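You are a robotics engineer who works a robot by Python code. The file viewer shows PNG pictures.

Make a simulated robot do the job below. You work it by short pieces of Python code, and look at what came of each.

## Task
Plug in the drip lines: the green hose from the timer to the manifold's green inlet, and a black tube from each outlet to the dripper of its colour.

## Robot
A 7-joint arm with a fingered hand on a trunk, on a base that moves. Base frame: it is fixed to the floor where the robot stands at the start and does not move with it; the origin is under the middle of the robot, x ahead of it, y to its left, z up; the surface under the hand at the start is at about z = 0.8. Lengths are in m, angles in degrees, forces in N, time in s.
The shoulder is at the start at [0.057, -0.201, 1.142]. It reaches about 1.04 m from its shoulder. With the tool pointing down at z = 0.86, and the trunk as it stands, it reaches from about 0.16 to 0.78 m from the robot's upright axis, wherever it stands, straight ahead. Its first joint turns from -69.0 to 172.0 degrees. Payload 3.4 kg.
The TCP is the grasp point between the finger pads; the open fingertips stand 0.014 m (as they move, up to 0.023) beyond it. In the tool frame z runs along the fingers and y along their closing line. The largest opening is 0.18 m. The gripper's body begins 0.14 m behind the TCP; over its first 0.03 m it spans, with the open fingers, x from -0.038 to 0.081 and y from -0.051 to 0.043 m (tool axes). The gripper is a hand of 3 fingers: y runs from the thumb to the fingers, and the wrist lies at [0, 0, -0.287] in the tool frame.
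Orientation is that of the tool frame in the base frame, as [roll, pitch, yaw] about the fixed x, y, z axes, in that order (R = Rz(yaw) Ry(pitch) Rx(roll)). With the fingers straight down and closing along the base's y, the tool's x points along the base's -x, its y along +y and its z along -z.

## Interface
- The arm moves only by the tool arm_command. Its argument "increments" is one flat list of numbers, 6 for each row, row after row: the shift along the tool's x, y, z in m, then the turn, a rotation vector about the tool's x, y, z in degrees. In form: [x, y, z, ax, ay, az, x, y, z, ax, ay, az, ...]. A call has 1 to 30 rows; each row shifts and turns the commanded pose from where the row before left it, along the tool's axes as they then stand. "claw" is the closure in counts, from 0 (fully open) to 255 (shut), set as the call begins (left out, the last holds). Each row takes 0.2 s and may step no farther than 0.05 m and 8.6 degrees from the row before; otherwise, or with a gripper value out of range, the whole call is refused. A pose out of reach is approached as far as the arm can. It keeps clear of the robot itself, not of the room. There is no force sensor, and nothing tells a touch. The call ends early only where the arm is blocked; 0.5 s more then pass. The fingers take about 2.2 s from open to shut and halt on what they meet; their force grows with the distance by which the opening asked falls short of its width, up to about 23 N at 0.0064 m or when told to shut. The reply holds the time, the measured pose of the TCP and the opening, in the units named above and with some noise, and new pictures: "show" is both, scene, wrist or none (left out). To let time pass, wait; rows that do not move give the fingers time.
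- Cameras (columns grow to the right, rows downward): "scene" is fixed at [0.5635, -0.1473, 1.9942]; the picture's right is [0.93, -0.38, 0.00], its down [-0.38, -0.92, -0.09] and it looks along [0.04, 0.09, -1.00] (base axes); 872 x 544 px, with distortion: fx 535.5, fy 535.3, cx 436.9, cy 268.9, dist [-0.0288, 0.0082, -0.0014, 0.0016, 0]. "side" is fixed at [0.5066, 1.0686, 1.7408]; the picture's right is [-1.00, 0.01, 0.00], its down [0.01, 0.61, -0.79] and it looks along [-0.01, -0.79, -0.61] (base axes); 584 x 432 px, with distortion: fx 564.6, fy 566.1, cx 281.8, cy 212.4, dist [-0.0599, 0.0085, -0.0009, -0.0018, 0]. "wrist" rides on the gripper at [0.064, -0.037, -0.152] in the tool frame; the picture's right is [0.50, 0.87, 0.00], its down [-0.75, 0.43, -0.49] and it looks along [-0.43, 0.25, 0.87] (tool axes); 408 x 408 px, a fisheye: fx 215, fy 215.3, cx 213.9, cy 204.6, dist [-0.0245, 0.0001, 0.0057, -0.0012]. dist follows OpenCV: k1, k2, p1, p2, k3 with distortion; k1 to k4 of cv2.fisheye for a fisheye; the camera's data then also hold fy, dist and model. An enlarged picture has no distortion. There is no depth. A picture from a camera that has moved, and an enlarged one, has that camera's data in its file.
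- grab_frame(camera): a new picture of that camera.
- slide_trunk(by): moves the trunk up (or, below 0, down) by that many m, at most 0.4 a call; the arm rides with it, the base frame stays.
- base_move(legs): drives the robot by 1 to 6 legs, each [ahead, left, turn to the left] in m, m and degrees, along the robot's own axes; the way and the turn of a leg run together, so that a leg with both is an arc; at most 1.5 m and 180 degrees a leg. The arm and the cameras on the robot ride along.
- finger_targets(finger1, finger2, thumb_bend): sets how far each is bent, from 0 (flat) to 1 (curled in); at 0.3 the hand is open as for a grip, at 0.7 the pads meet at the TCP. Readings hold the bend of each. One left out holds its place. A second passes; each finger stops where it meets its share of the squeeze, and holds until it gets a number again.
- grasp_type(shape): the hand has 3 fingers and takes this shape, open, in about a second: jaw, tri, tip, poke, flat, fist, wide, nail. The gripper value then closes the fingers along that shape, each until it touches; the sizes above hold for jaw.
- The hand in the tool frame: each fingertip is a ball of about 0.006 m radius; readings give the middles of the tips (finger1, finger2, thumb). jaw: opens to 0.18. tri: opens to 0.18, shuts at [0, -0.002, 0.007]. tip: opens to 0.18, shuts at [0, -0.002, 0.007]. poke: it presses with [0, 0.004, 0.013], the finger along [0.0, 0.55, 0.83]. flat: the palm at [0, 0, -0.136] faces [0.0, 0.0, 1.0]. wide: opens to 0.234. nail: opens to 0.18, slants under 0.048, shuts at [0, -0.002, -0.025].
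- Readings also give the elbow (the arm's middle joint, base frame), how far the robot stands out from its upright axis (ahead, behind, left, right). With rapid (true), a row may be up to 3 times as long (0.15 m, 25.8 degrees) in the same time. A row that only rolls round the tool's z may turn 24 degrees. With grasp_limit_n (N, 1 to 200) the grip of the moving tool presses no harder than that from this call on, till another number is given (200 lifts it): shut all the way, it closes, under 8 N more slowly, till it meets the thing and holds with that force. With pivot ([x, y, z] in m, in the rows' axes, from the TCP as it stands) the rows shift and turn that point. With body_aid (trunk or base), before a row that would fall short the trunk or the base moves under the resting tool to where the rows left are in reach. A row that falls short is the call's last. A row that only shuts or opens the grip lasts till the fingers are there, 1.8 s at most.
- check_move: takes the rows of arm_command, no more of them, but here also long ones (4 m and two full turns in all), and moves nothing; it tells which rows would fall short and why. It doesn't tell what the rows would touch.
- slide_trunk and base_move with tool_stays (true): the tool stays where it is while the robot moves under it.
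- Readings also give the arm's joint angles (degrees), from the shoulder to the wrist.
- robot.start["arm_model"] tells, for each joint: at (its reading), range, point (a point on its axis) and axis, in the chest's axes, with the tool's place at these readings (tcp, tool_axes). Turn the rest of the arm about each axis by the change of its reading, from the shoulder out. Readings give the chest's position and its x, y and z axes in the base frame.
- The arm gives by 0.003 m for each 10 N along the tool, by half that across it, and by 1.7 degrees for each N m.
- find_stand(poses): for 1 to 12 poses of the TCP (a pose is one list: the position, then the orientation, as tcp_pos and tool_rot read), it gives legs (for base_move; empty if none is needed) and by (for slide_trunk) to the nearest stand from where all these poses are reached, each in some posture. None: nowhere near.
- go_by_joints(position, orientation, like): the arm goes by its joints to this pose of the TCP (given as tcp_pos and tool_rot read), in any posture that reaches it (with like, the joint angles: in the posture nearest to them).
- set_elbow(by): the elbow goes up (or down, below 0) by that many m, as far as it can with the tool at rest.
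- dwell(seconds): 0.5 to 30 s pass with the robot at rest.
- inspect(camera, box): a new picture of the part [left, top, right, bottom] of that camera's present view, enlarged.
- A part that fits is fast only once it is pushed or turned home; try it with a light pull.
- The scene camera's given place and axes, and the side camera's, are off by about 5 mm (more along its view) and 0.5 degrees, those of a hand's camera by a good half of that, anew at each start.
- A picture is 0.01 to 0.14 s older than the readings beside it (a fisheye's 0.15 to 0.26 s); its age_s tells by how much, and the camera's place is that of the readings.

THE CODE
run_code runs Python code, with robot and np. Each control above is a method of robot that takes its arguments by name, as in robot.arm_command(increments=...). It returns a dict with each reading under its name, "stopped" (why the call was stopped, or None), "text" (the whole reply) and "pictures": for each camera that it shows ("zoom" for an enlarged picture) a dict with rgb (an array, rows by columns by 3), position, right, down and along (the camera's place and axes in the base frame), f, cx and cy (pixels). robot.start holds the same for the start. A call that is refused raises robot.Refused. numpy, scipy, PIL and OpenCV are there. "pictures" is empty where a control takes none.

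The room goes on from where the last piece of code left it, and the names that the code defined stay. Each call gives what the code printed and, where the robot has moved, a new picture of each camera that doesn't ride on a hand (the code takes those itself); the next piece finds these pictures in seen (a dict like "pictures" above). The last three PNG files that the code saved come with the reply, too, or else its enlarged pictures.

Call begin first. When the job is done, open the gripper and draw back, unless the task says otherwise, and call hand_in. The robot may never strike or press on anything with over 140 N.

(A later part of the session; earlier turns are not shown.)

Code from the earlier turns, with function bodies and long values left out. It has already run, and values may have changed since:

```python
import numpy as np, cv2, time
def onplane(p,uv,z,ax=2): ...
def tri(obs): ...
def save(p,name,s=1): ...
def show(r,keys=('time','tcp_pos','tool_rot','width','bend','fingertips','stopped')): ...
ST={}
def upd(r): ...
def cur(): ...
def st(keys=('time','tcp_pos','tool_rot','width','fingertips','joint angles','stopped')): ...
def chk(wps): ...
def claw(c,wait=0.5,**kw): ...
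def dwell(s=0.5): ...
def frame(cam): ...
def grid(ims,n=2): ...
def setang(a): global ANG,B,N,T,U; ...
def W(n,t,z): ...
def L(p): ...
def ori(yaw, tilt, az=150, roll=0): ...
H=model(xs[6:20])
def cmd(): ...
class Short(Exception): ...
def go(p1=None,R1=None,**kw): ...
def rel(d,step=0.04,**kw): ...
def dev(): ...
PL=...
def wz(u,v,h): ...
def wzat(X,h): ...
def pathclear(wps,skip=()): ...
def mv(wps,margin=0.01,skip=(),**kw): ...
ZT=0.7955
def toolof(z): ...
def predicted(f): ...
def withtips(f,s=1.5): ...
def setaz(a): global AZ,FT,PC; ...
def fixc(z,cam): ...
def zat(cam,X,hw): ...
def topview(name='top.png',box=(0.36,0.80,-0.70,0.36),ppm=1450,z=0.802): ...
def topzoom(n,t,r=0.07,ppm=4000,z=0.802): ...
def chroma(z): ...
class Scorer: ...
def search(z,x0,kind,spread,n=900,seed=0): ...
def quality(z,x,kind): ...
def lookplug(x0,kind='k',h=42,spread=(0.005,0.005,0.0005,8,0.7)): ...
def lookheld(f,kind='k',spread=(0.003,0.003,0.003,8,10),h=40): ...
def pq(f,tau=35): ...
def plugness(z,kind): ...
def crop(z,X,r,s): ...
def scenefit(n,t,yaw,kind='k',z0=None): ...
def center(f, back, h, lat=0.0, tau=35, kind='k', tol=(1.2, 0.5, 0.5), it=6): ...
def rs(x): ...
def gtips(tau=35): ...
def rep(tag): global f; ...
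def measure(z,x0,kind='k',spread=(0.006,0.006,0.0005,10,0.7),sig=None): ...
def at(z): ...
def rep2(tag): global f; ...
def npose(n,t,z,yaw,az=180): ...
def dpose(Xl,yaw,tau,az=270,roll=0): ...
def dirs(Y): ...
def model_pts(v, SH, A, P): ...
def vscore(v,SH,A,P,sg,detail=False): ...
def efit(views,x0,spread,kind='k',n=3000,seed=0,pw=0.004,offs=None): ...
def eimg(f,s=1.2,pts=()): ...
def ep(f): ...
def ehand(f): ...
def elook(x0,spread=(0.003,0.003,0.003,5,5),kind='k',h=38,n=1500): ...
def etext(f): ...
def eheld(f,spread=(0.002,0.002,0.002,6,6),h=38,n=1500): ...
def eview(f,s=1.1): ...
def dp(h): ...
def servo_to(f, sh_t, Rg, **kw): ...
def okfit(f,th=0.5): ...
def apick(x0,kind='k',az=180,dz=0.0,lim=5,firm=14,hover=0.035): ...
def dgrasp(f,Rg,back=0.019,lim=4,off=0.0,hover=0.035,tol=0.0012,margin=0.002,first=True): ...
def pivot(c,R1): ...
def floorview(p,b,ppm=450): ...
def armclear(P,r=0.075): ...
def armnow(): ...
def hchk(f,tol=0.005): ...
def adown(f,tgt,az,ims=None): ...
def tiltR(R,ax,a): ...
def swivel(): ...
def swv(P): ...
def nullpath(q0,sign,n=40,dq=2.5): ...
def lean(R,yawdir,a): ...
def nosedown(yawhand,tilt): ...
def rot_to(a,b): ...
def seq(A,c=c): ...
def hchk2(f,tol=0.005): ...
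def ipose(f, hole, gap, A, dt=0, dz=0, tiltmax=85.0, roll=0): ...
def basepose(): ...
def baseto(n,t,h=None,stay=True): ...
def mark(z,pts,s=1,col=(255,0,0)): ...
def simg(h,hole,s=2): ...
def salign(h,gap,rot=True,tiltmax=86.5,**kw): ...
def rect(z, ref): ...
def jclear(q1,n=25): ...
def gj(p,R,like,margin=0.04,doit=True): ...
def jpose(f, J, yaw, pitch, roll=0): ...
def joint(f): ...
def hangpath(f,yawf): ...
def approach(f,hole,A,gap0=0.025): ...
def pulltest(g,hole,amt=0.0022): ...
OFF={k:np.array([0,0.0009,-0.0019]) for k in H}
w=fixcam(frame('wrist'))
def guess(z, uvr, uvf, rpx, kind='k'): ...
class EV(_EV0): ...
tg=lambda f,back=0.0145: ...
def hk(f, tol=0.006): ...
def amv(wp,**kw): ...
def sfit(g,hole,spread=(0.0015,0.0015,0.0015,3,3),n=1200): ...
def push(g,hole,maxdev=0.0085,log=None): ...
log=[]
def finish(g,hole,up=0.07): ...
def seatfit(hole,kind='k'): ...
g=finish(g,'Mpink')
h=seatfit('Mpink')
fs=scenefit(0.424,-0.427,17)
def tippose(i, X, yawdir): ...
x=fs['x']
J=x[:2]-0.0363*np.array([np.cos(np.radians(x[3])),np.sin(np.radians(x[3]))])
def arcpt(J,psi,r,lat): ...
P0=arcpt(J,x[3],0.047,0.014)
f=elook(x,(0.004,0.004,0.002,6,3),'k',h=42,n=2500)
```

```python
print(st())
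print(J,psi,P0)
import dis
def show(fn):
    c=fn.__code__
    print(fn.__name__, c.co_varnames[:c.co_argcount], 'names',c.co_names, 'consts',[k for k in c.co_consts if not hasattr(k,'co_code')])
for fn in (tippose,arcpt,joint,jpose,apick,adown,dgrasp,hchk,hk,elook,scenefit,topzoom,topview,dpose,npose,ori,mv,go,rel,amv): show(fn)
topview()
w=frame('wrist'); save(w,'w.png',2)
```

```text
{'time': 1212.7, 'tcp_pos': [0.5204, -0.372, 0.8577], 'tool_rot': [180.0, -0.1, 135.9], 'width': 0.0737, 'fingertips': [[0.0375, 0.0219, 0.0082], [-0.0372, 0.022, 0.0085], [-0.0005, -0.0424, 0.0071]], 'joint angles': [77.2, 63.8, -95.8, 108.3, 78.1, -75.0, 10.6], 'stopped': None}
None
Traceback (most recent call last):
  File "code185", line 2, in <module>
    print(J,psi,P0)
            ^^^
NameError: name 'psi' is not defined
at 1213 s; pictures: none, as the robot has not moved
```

```python
print(J,P0, L(cur()[0]))
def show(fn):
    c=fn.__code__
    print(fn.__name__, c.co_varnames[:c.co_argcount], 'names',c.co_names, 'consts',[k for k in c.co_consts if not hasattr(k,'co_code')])
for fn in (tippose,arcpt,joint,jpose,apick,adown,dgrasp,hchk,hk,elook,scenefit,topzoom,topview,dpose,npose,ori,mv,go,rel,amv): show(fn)
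topview()
w=frame('wrist'); save(w,'w.png',2)
```

```text
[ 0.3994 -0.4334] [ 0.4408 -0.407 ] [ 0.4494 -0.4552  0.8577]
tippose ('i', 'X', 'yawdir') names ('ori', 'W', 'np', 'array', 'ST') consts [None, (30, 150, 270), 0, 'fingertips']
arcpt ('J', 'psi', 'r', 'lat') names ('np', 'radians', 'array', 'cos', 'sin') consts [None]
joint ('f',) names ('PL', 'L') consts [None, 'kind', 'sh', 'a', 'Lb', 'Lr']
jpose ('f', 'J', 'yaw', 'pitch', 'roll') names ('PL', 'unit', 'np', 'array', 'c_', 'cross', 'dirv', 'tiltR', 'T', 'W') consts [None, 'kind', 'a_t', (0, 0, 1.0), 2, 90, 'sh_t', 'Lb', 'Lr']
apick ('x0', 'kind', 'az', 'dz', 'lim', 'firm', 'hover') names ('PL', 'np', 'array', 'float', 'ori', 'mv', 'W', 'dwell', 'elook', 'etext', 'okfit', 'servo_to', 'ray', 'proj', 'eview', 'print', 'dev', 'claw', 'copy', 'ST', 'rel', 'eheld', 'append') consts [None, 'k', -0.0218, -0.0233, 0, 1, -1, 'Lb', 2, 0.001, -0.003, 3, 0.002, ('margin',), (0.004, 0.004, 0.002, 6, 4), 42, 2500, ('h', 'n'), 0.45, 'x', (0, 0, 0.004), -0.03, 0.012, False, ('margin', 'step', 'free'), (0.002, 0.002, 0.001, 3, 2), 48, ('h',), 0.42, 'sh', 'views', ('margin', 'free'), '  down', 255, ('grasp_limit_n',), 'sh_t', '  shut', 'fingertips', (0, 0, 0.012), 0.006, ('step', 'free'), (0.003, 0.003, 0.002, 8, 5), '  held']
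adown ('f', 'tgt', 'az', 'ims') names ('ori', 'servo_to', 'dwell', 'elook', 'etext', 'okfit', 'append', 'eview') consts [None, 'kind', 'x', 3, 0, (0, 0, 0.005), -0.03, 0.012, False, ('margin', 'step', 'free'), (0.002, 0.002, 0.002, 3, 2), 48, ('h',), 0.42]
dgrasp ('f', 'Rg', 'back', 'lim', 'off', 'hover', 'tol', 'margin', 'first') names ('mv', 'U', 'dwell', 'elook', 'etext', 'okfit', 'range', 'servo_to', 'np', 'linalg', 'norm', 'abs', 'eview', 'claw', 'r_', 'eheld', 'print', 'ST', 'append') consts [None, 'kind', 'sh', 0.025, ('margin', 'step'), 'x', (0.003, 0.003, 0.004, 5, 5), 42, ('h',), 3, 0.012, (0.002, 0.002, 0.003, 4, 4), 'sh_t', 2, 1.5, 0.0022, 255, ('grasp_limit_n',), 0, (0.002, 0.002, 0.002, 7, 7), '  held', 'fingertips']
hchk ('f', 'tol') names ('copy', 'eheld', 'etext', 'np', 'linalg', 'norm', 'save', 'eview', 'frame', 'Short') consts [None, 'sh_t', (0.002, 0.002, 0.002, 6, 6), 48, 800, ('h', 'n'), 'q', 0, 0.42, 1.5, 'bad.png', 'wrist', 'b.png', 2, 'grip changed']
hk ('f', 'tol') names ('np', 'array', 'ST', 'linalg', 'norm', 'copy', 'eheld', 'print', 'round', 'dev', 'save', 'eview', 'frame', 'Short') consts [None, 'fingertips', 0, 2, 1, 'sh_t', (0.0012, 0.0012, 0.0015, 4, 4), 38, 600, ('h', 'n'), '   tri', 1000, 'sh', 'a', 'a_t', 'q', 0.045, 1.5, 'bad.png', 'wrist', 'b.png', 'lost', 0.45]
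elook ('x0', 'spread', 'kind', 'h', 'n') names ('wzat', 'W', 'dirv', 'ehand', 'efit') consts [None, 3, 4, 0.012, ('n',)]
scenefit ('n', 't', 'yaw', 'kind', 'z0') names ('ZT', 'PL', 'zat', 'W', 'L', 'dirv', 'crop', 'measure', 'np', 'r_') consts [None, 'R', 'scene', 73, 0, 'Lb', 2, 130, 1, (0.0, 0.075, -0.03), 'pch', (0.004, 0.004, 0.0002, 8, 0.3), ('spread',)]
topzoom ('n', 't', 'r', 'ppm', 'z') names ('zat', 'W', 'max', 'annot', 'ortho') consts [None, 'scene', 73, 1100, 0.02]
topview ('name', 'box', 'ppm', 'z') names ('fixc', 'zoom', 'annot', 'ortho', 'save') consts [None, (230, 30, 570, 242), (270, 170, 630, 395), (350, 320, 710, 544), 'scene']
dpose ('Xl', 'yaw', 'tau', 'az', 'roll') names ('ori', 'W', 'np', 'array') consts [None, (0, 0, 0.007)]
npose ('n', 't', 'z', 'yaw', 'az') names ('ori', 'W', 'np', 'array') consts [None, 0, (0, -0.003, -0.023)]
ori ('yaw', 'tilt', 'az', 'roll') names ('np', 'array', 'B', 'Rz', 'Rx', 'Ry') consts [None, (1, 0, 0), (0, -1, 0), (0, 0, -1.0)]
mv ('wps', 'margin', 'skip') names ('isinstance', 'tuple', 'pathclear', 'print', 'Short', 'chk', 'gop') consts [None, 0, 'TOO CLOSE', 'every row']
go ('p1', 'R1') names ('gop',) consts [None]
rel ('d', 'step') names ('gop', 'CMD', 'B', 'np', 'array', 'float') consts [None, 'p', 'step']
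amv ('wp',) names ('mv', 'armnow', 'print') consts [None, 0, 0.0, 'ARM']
at 1213 s; pictures: top.png, w.png
```

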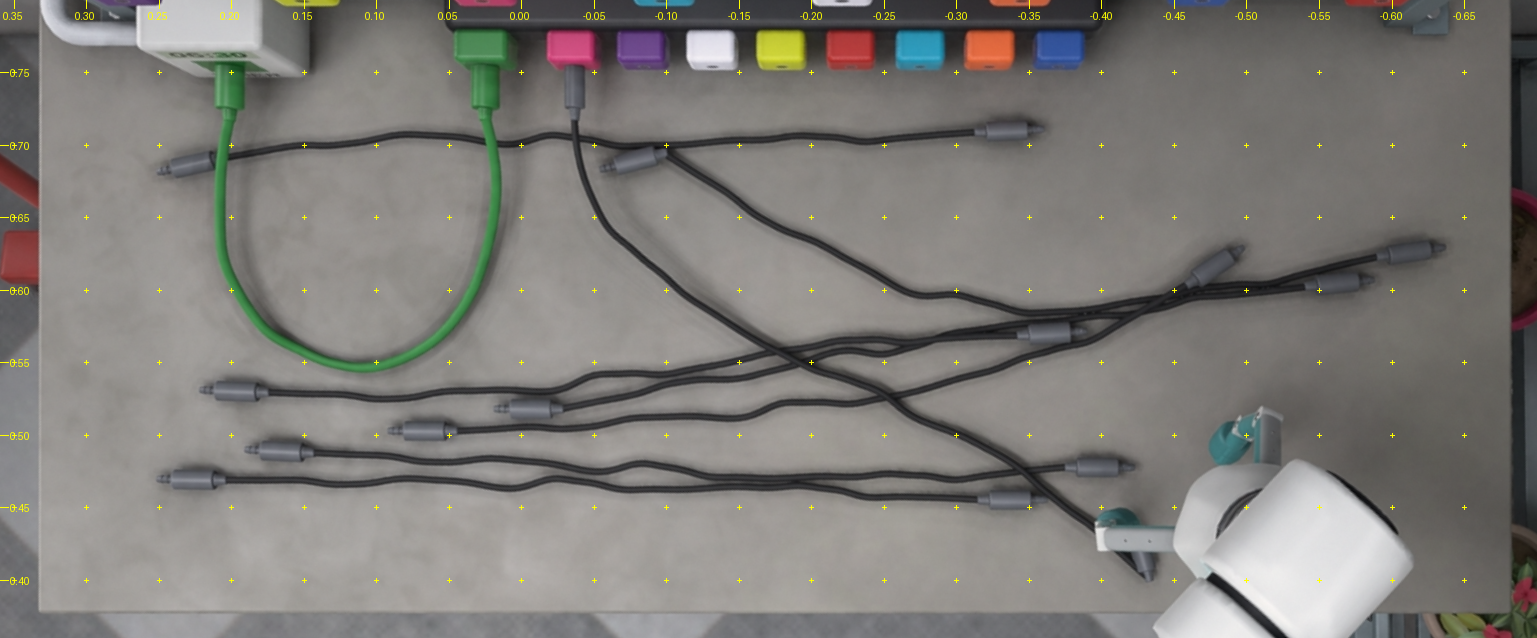

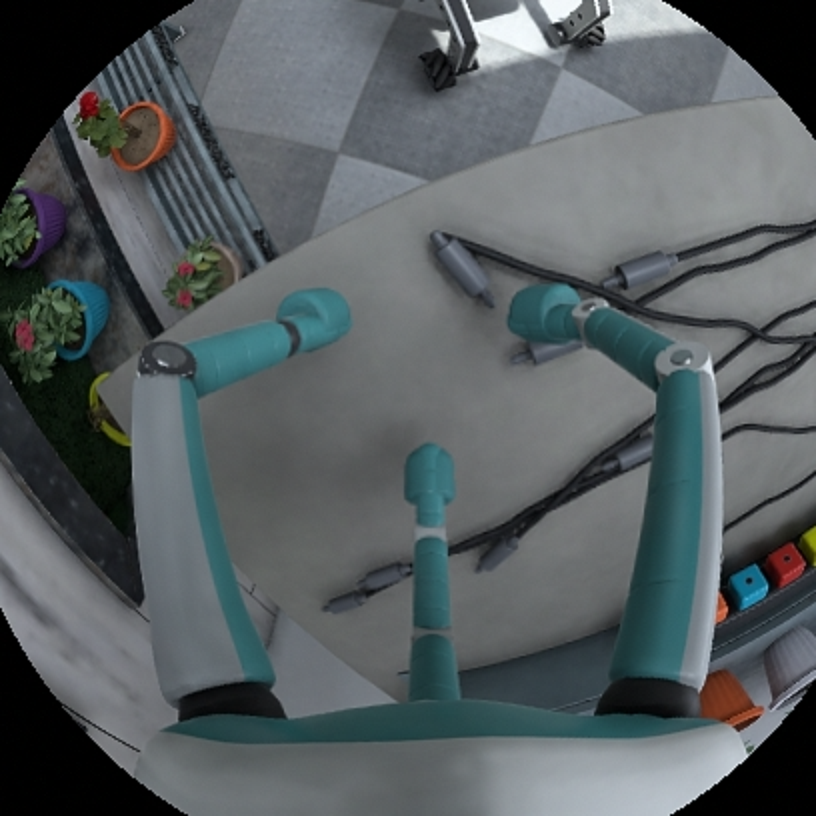

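```python
zb=ZT+0.0125
p,R=tippose(0,np.r_[P0,0.82],96); print(L(p))
mv((p,R),margin=0.002); dwell()
z=wzat(W(P0[0],P0[1],0.802),60); save(z,'a.png',1.5)
p,R=tippose(0,np.r_[P0,zb],96)
go(p,R,step=0.006); dwell(); print(dev())
z=wzat(W(P0[0],P0[1],0.802),60); save(z,'b.png',1.5)
```

```text
[ 0.4451 -0.4502  0.8282]
[-0.7 -3.4 -1.6]
at 1215 s; pictures: scene, side, a.png, b.png
```

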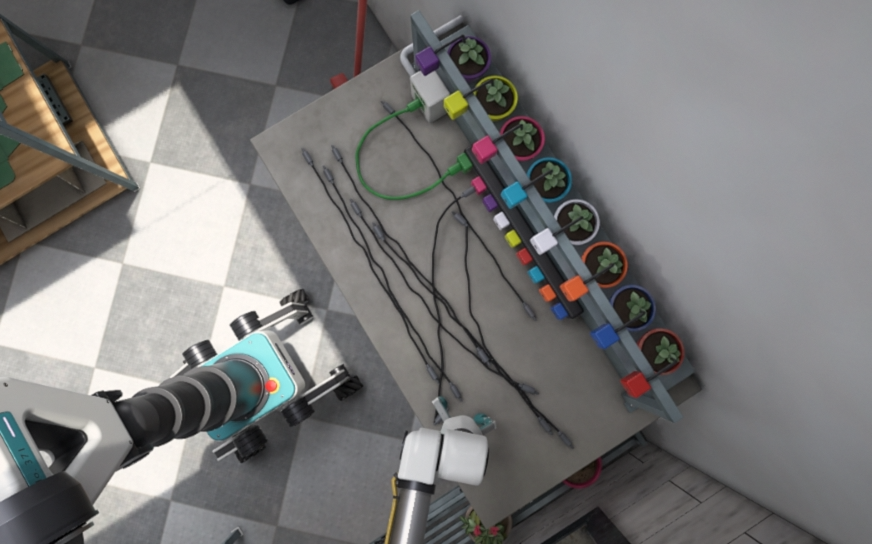

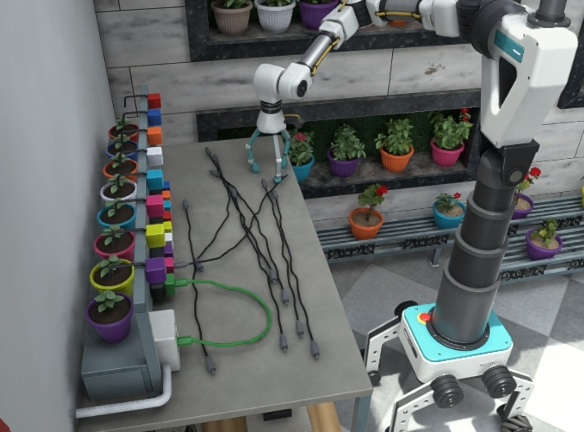

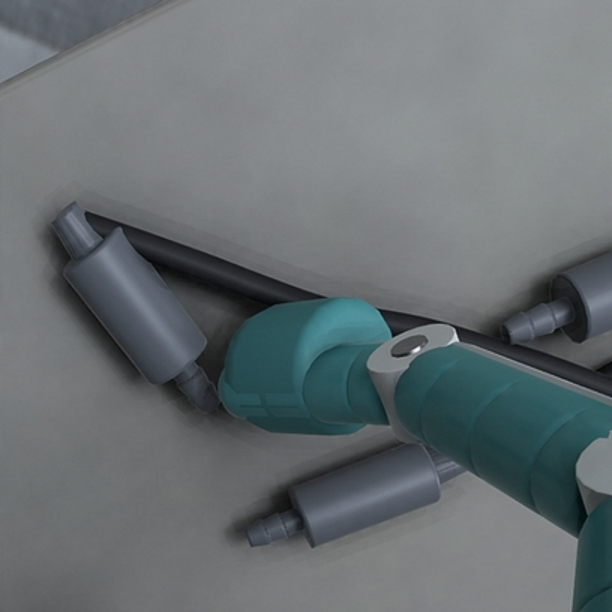

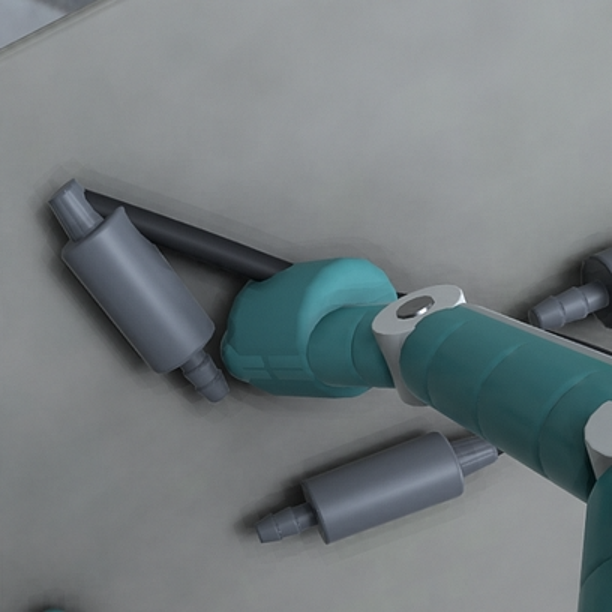

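```python
zb=ZT+0.0115
wps=[]
for psi,r in ((12,0.043),(2,0.038),(-10,0.035),(-22,0.034),(-35,0.034)):
    wps.append(tippose(0,np.r_[arcpt(J,psi,r,0.014),zb],96))
mv(wps,margin=-0.02,step=0.006); dwell(); print(dev())
z=wzat(W(J[0]+0.02,J[1]-0.01,0.802),70); save(z,'a.png',1.5)
```

```text
[ 0.8 -1.2 -0.5]
at 1218 s; pictures: scene, side, a.png
```

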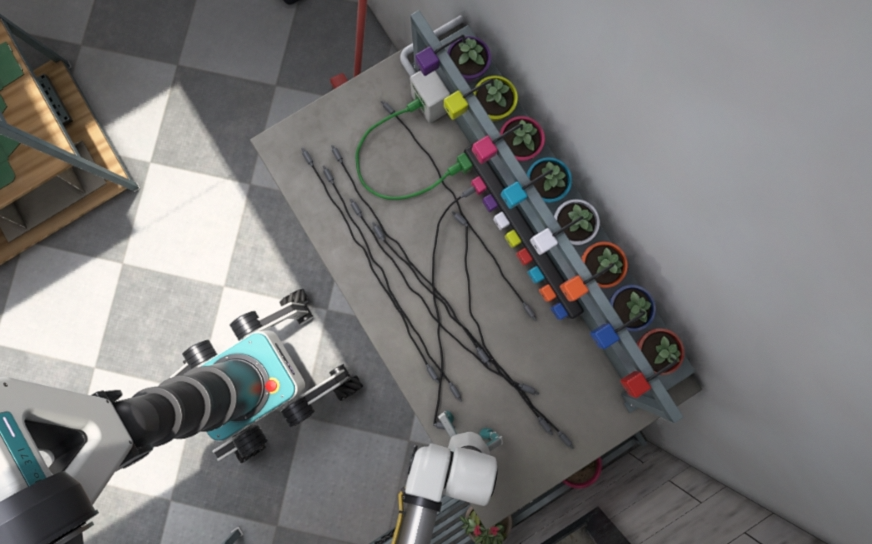

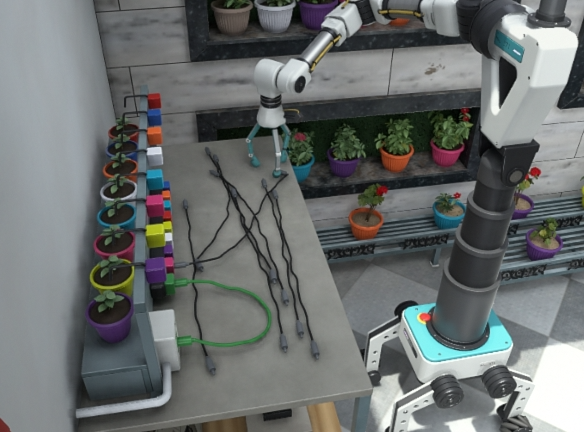

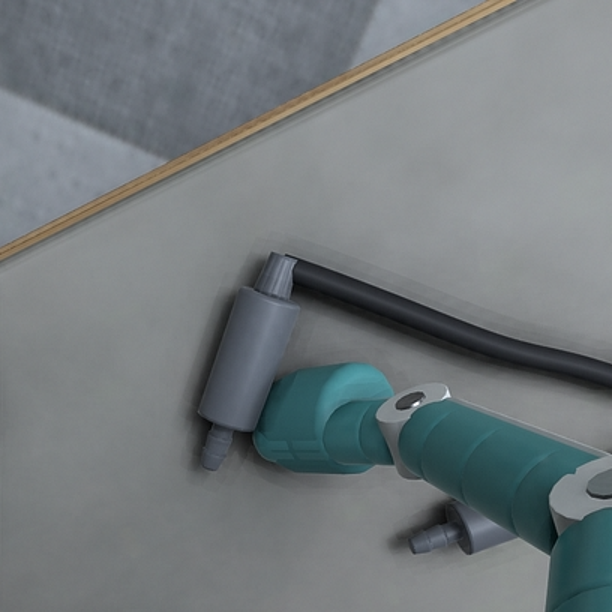

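```python
wps=[]
for psi,r,y in ((-48,0.034,90),(-61,0.034,84),(-74,0.034,78),(-87,0.034,72),(-98,0.034,66)):
    wps.append(tippose(0,np.r_[arcpt(J,psi,r,0.014),zb],y))
mv(wps,margin=-0.02,step=0.006); dwell(); print(dev())
z=wzat(W(J[0]+0.0,J[1]-0.02,0.802),70); save(z,'a.png',1.5)
rel((0.004,0,0.05),step=0.015); dwell()
print(st())
f=elook(np.array([J[0]-0.003,J[1]-0.037,0.802,-95,0]),spread=(0.005,0.005,0.001,12,2),n=2500); print(etext(f)); save(eview(f),'b.png')
```

```text
[ 0.2 -1.8  0.2]
{'time': 1223.3, 'tcp_pos': [0.4783, -0.4346, 0.8637], 'tool_rot': [-179.9, -0.3, 105.9], 'width': 0.0747, 'fingertips': [[0.0374, 0.0203, 0.0071], [-0.0379, 0.0217, 0.0068], [0.0, -0.0437, 0.0073]], 'joint angles': [74.6, 73.8, -94.4, 114.1, 77.4, -73.9, 36.4], 'stopped': None}
None
 tool: sh [38.9  2.8 59.7] a [-0.749 -0.662  0.021] | x [   0.3952   -0.4694    0.8027 -125.307    -1.414 ] [(0.47, 0.98, 1.0)] [ 0.7 -1.  -0.4]
None
at 1223 s; pictures: scene, side, a.png, b.png
```

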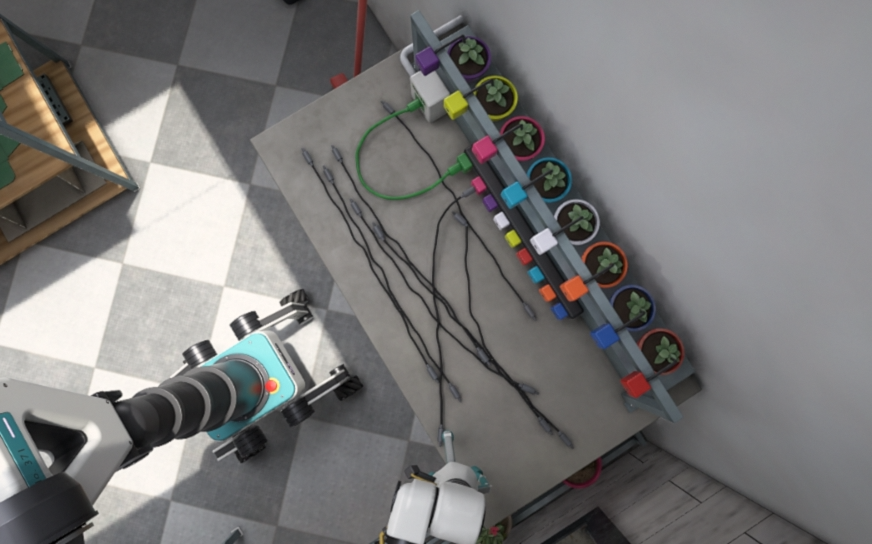

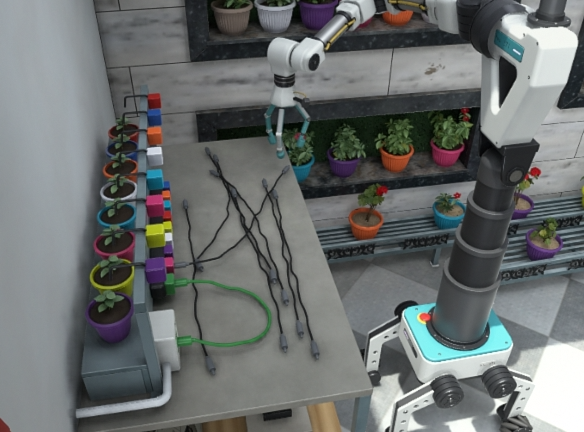

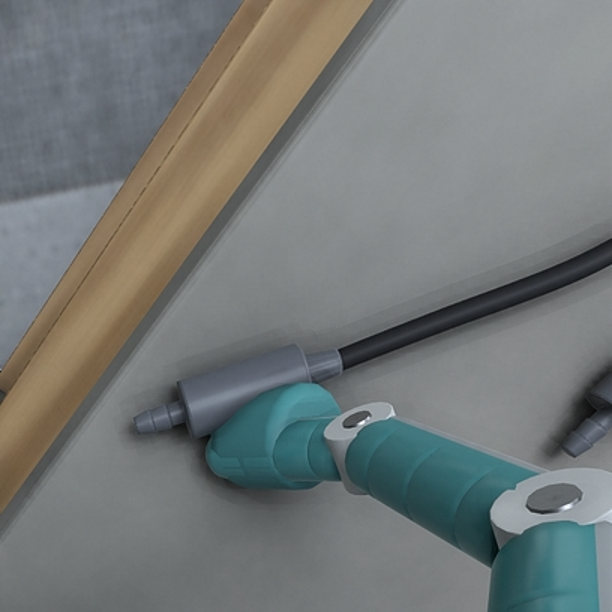

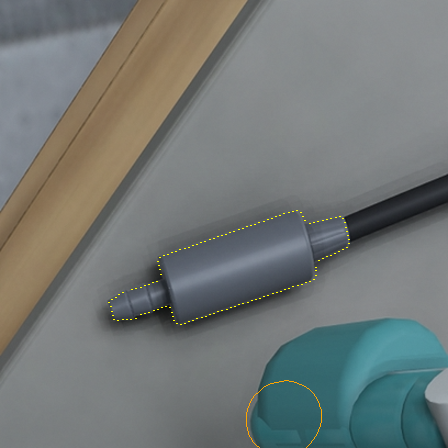

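```python
print([j['range'] for j in robot.start['arm_model']['joints']] if 'joints' in robot.start['arm_model'] else robot.start['arm_model'].keys())
x0=f['x'].copy()
rel((0,0,0.03))
upd(robot.grasp_type(shape='nail')); claw(190)
p,R=npose(x0[0]+0.008,x0[1]+0.011,0.86,x0[3],0)
mv((p,R)); print(st())
r=apick(x0,'k',0)
print(type(r), len(r) if isinstance(r,(tuple,list)) else '')
```

```text
dict_keys(['at', 'range', 'point', 'axis', 'slides', 'tcp', 'tool_axes'])
{'time': 1232.2, 'tcp_pos': [0.4725, -0.3821, 0.8343], 'tool_rot': [179.7, -0.1, -115.5], 'width': 0.0448, 'fingertips': [[0.0251, 0.0148, -0.0258], [-0.0248, 0.0148, -0.0237], [-0.0006, -0.0291, -0.0239]], 'joint angles': [75.2, 68.3, -99.3, 115.1, 74.0, -71.5, -94.6], 'stopped': None}
None
 tool: sh [15.2 -1.3 11.6] a [0.998 0.014 0.054] | x [   0.3935   -0.4701    0.8035 -126.0489   -3.0126] [(0.61, 0.98, 1.0)] [-0.1 -0.7  0.5]
 tool: sh [ 16.8  -2.9 -19.2] a [0.999 0.013 0.04 ] | x [   0.3942   -0.4697    0.8033 -126.5619   -2.3026] [(0.59, 0.84, 1.0)] [ 0.6  0.3 -1.5]
  down [ 0.8 -0.4 -1.5]
  shut [[0.0115, 0.0078, -0.0264], [-0.0102, 0.008, -0.0257], [0.0, -0.0147, -0.0252]] [-0.  -2.7 -1.3]
 tool: sh [ 15.4  -3.3 -23.8] a [ 1.    -0.022 -0.012] | x [   0.3947   -0.4715    0.8172 -125.4302    0.6543] [(0.51, 0.72, 0.61)] [ 0.9 -0.7  0.7]
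  held [[0.0061, 0.0068, -0.0273], [-0.0057, 0.0066, -0.0273], [0.0, -0.0142, -0.0256]]
<class 'tuple'> 2
at 1240 s; pictures: scene, side, 2426_zoom.png, 2431_zoom.png, 2440_zoom.png
```

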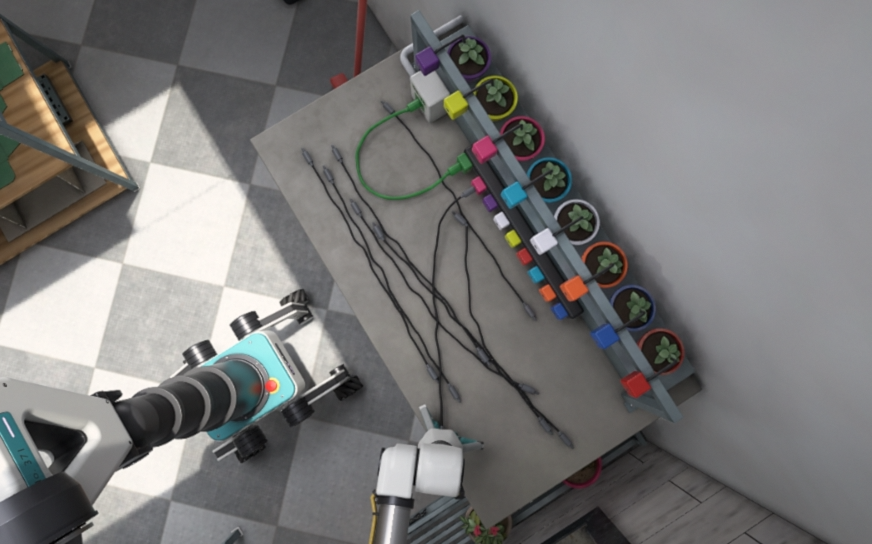

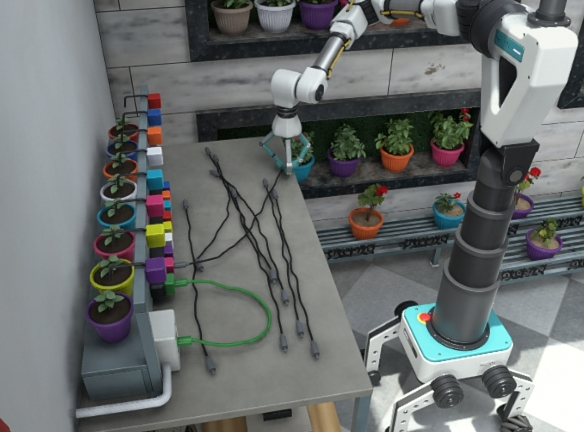

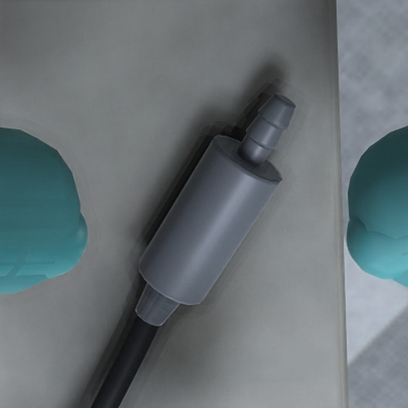

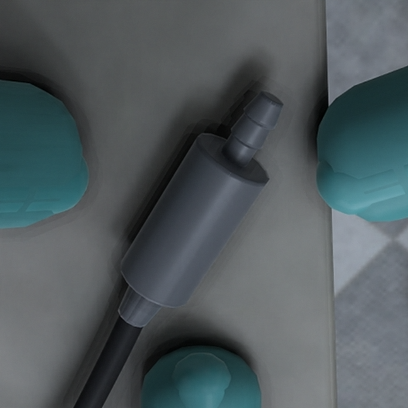

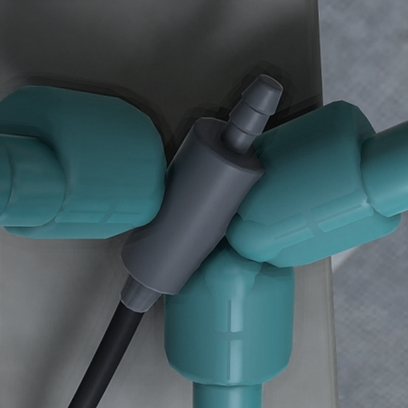

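```python
f,ims=r
print({k:v for k,v in ST.items() if k not in ('text','pictures')}.keys())
print([ (k,ST[k]) for k in ST if 'stand' in k or 'out' in k])
print(robot.start['arm_model']['range'])
print(joint(f))
rel((0,0,0.012))
baseto(-0.2,-0.10)
print(basepose()); hchk(f)
wps=[jpose(f,np.array([0.385,-0.40,0.83]),-140,0), jpose(f,np.array([0.345,-0.36,0.825]),-155,-15), jpose(f,np.array([0.326,-0.34,0.81]),-165,-40), jpose(f,np.array([0.324,-0.335,0.79]),-168,-68)]
print(chk(wps)); print(pathclear(wps))
```

```text
dict_keys(['time', 'tcp_pos', 'tool_rot', 'width', 'bend', 'fingertips', 'joint angles', 'elbow', 'chest position', 'chest axes', 'robot x, y, heading', 'trunk travel left (down, up)', 'shape', 'stands out', 'stopped'])
[('stands out', [0.558, 0.283, 0.27, 0.623])]
[[-66.0, 170.0], [-23.0, 147.0], [-147.0, 147.0], [2.0, 144.0], [-164.0, 164.0], [-115.0, 115.0], [-172.0, 172.0]]
[ 0.4157 -0.4419  0.8168]
 base [-0.199 -0.095 -0.013] None tool moved [-0.0001 -0.0014  0.0011]
[-0.1994 -0.0951 -0.0126]
 tool: sh [ 14.5  -3.3 -22. ] a [ 1.    -0.014 -0.012] | x [   0.3946   -0.4709    0.8282 -125.8957    0.7417] [(0.47, 0.74, 0.62)] [0. 0. 0.]
every row is in reach
fingertips at the last pose, as now bent (base frame): [[0.359, -0.271, 0.766], [0.364, -0.269, 0.776], [0.371, -0.289, 0.771]]
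(0.0208, 'table', (-0.0, -0.041, -0.022))
at 1244 s; pictures: scene, side, 2445_zoom.png
```

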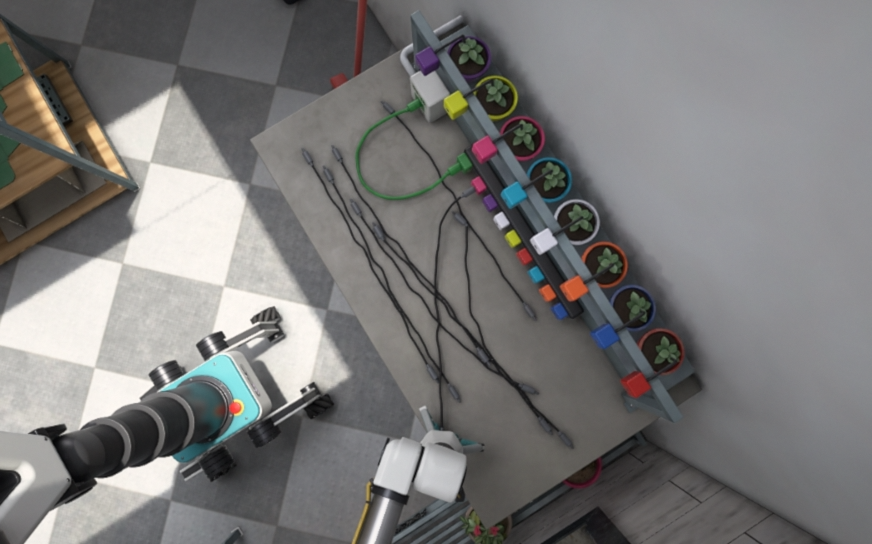

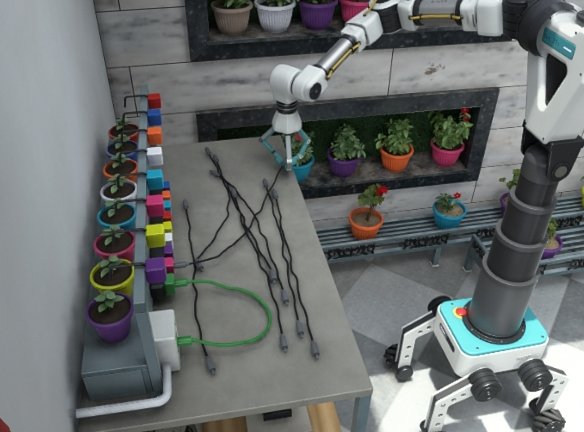

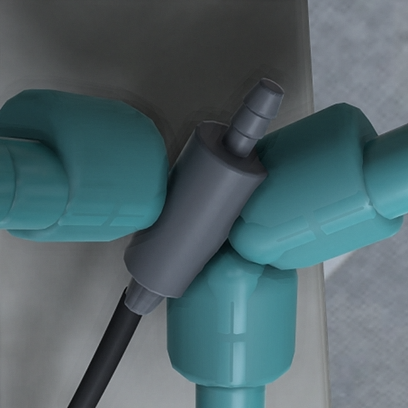

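```python
wps=[jpose(f,np.array([0.41,-0.43,0.86]),-130,0),jpose(f,np.array([0.375,-0.39,0.86]),-145,0), jpose(f,np.array([0.345,-0.355,0.85]),-155,-15), jpose(f,np.array([0.326,-0.335,0.82]),-165,-40)]
mv(wps,step=0.02); hchk(f)
mv([jpose(f,np.array([0.324,-0.335,0.79]),-168,-68)],step=0.015); dwell(); hchk(f); print(st(), joint(f))
save(frame('wrist'),'w.png',2)
```

```text
tool: sh [ 14.8  -4.  -20.6] a [ 0.999 -0.029  0.028] | x [   0.2999   -0.3422    0.7944 -164.306   -42.3761] [(0.51, 0.74, 0.61)] [-1.2  0.1  2. ]
 tool: sh [ 14.3  -4.2 -21.7] a [ 0.999 -0.017 -0.032] | x [   0.3134   -0.3389    0.7549 -168.7754  -67.0582] [(0.47, 0.74, 0.6)] [-1.   0.1 -0.4]
{'time': 1249.1, 'tcp_pos': [0.3873, -0.267, 0.7616], 'tool_rot': [177.0, 68.9, -161.5], 'width': 0.0137, 'fingertips': [[0.0067, 0.0059, -0.0281], [-0.0048, 0.0056, -0.0269], [-0.0002, -0.0154, -0.0258]], 'joint angles': [18.3, 57.8, -77.2, 94.1, -69.5, -40.3, 43.2], 'stopped': None}
None [ 0.4157 -0.4419  0.8168]
at 1249 s; pictures: scene, side, w.png
```

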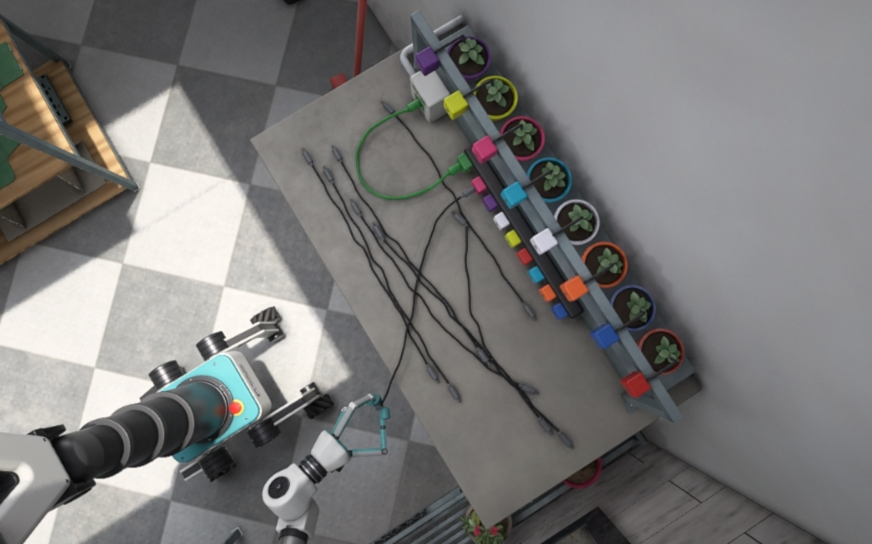

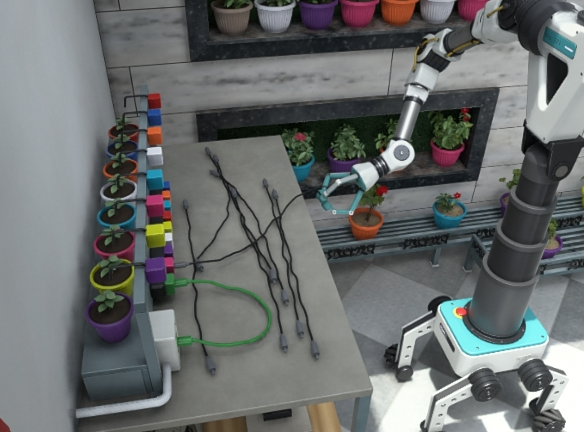

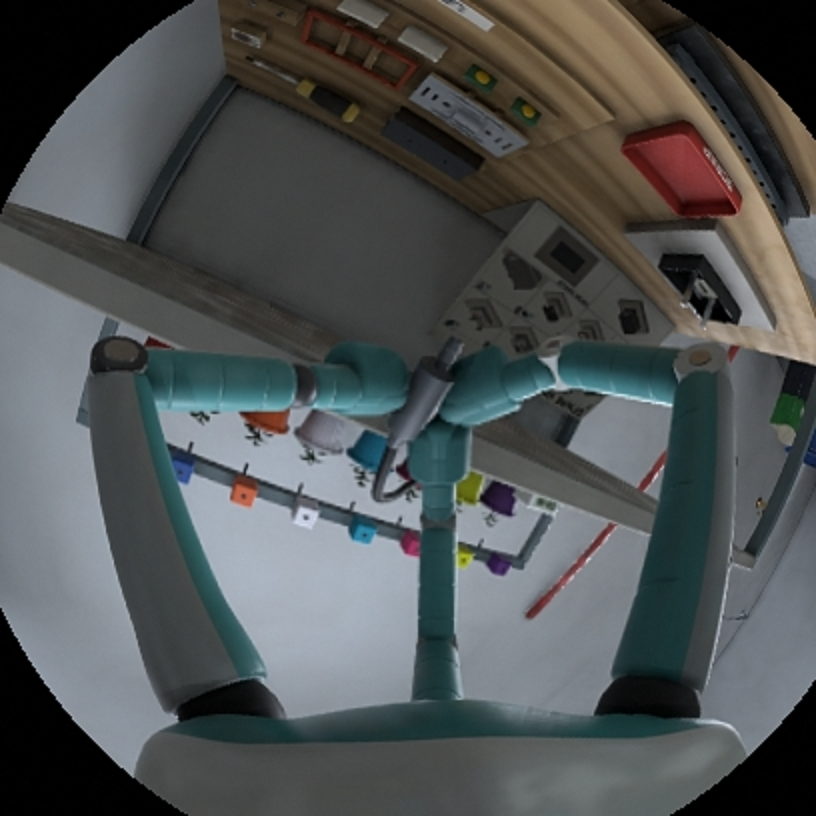

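```python
z=zat('side',W(0.34,-0.32,0.79),40); save(z,'s0.png',1)
claw(150,wait=1.0)
p,R=cmd(); go(p-R[:,2]*0.05,R,step=0.015); dwell(1.0)
z=zat('side',W(0.34,-0.32,0.79),40); save(z,'s1.png',1)
save(frame('wrist'),'w.png',2)
```

```text
at 1255 s; pictures: scene, side, s0.png, s1.png, w.png
```

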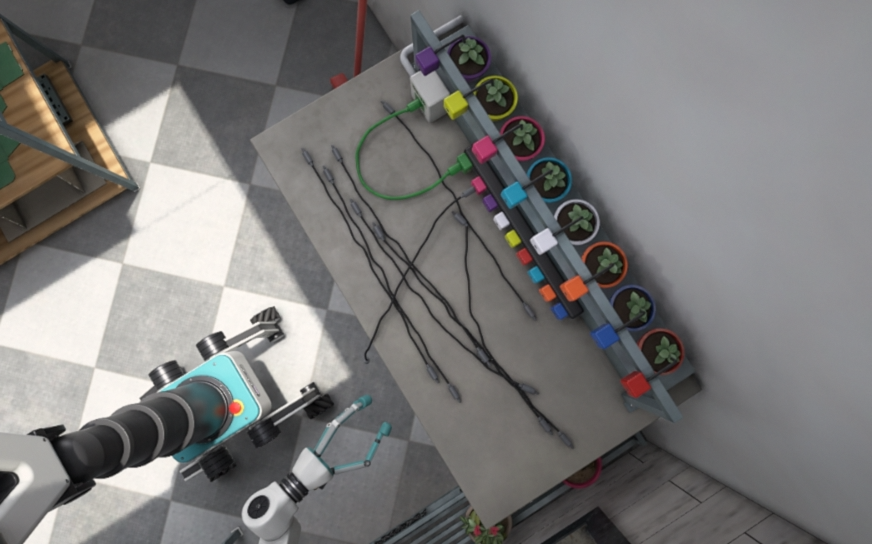

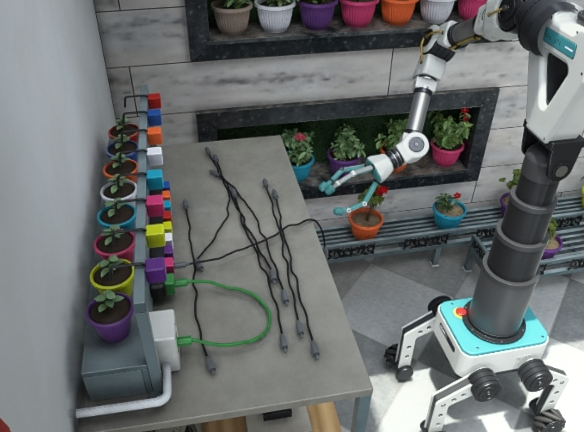

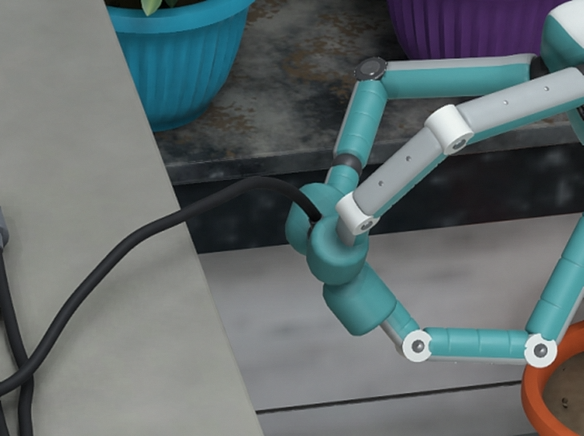

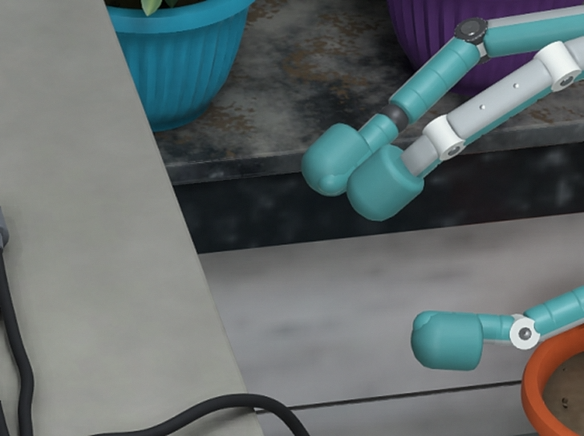

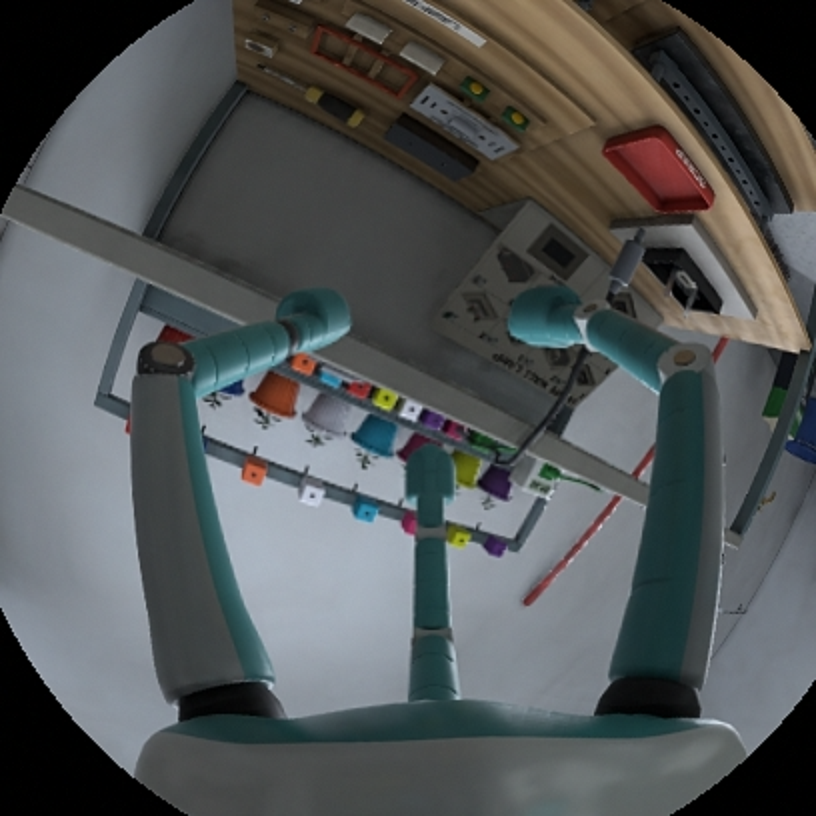

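```python
zs=zat('side',W(0.33,-0.24,0.74),45); save(zs,'s1.png',1)
zc=zat('scene',W(0.33,-0.24,0.74),45); save(zc,'s2.png',1)
zw=wz(313,132,40); save(zw,'w.png',1.5)
print(zw['rgb'].shape, zs['rgb'].shape, zc['rgb'].shape)
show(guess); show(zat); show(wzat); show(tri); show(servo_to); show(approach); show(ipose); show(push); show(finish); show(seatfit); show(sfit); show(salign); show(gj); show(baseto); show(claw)
```

```text
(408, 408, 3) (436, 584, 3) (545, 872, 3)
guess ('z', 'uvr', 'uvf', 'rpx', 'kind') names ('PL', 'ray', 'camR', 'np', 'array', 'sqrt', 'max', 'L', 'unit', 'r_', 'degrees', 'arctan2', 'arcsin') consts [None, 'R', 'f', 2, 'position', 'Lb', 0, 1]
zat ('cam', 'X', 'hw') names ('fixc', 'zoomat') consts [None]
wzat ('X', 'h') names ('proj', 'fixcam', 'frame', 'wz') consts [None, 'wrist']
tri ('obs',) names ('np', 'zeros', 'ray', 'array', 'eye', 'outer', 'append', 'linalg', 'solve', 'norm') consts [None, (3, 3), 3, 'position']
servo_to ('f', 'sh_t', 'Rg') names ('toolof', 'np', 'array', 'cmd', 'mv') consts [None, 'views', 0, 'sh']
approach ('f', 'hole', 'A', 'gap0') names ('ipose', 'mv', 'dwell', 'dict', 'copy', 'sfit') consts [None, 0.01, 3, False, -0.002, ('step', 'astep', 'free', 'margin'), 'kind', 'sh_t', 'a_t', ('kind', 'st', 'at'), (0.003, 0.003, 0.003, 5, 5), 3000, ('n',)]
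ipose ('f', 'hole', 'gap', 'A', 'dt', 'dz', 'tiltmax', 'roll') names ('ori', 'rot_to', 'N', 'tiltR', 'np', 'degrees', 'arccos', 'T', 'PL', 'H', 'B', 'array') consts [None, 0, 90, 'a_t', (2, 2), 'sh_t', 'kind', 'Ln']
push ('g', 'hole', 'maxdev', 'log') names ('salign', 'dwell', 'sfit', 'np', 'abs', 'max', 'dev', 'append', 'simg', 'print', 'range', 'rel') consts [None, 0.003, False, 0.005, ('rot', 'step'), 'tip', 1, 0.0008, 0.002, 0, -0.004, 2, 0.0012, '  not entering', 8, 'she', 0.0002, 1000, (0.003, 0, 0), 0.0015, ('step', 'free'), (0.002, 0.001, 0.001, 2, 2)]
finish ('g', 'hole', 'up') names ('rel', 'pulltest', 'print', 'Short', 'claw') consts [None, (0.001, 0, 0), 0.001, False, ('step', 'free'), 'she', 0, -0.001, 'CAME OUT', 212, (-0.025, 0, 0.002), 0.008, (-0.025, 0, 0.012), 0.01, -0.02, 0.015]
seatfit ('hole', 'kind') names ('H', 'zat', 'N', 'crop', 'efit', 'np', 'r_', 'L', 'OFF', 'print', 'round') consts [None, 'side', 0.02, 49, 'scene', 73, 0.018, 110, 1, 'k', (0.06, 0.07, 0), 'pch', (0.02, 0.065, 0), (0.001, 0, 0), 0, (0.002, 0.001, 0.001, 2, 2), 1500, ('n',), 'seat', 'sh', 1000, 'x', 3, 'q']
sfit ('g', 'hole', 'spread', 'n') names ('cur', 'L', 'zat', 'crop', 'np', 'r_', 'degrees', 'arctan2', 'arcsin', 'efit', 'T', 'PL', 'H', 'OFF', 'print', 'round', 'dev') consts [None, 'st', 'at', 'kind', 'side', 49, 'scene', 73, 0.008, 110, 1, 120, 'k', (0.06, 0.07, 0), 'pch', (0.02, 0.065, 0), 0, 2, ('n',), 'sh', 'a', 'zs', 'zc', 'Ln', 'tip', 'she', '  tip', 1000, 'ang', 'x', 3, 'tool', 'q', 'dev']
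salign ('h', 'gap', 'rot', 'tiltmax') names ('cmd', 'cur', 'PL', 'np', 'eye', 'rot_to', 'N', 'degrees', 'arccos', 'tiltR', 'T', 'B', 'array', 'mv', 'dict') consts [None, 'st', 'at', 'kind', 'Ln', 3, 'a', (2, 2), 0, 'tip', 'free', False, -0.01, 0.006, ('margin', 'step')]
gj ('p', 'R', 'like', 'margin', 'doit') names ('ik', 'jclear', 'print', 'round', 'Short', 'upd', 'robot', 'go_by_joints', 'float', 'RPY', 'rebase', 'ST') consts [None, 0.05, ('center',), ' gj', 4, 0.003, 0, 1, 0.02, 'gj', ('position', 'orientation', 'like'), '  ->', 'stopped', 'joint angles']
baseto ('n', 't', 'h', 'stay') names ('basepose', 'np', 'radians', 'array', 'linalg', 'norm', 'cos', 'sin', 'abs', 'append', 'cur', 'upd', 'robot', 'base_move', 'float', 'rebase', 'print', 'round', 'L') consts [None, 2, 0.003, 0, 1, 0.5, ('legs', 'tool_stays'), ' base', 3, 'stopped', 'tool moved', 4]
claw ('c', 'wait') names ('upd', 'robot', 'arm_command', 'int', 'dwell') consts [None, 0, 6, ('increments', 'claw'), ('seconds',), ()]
at 1255 s; pictures: s1.png, s2.png, w.png
```

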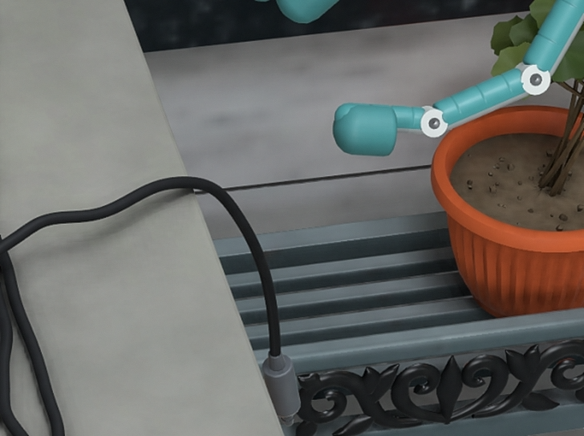

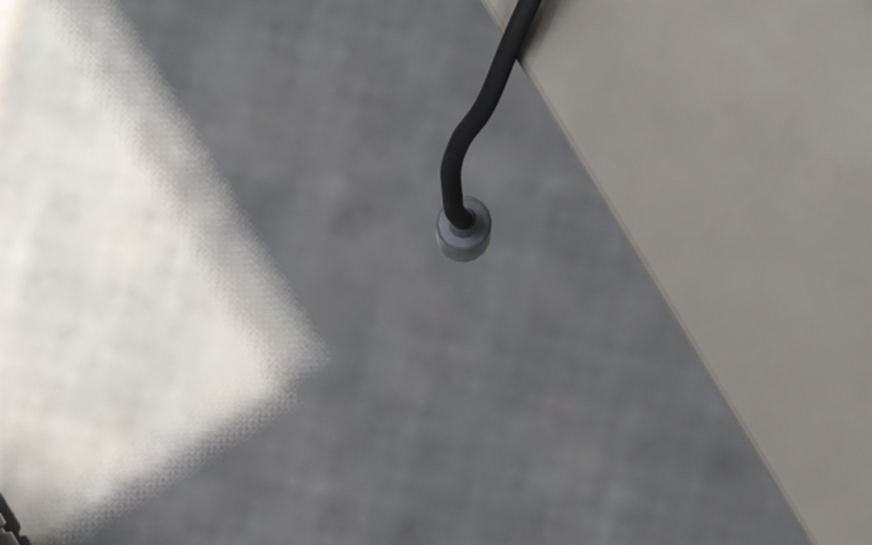

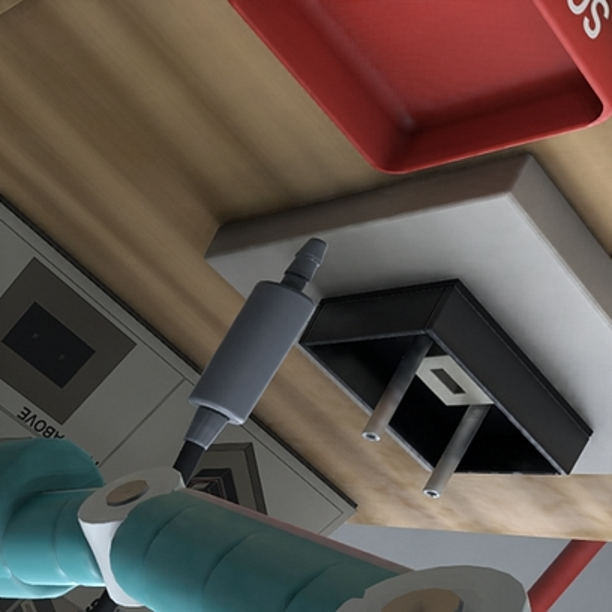

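```python
rr=tri([(zs,(276,366)),(zc,(462,224)),(zw,(219/1.5,410/1.5))]); print(rr, L(rr[0]))
ff=tri([(zs,(288,410)),(zc,(465,238)),(zw,(285/1.5,298/1.5))]); print(ff, L(ff[0]))
print('edge', L(onplane(zc,(517,45),0.7985)), L(onplane(zs,(190,183),0.7985)))
t1=tri([(zs,(228,203)),(zc,(460,135))]); print(L(t1[0]),t1[1])
t2=tri([(zs,(264,275)),(zc,(451,180))]); print(L(t2[0]),t2[1])
print(PL)
```

```text
(array([ 0.3634, -0.1762,  0.6695]), array([0.0016, 0.0014, 0.0012])) [ 0.3281 -0.2355  0.6695]
(array([ 0.3582, -0.1794,  0.6423]), array([0.0033, 0.0022, 0.0026])) [ 0.3224 -0.2378  0.6423]
edge [ 0.3785 -0.2087  0.7985] [ 0.378  -0.2089  0.7985]
[ 0.356  -0.2193  0.7771] [0.0023 0.0023]
[ 0.3391 -0.2261  0.7291] [0.0003 0.0003]
{'k': {'R': 0.0069, 'Lb': 0.0289, 'Ln': 0.0116, 'rn': 0.00297, 'Lr': 0.0074, 'rr': 0.0038}, 'g': {'R': 0.0095, 'Lb': 0.0289, 'Ln': 0.0118, 'rn': 0.0046, 'Lr': 0.0074, 'rr': 0.0048}}
at 1255 s; pictures: none, as the robot has not moved
```

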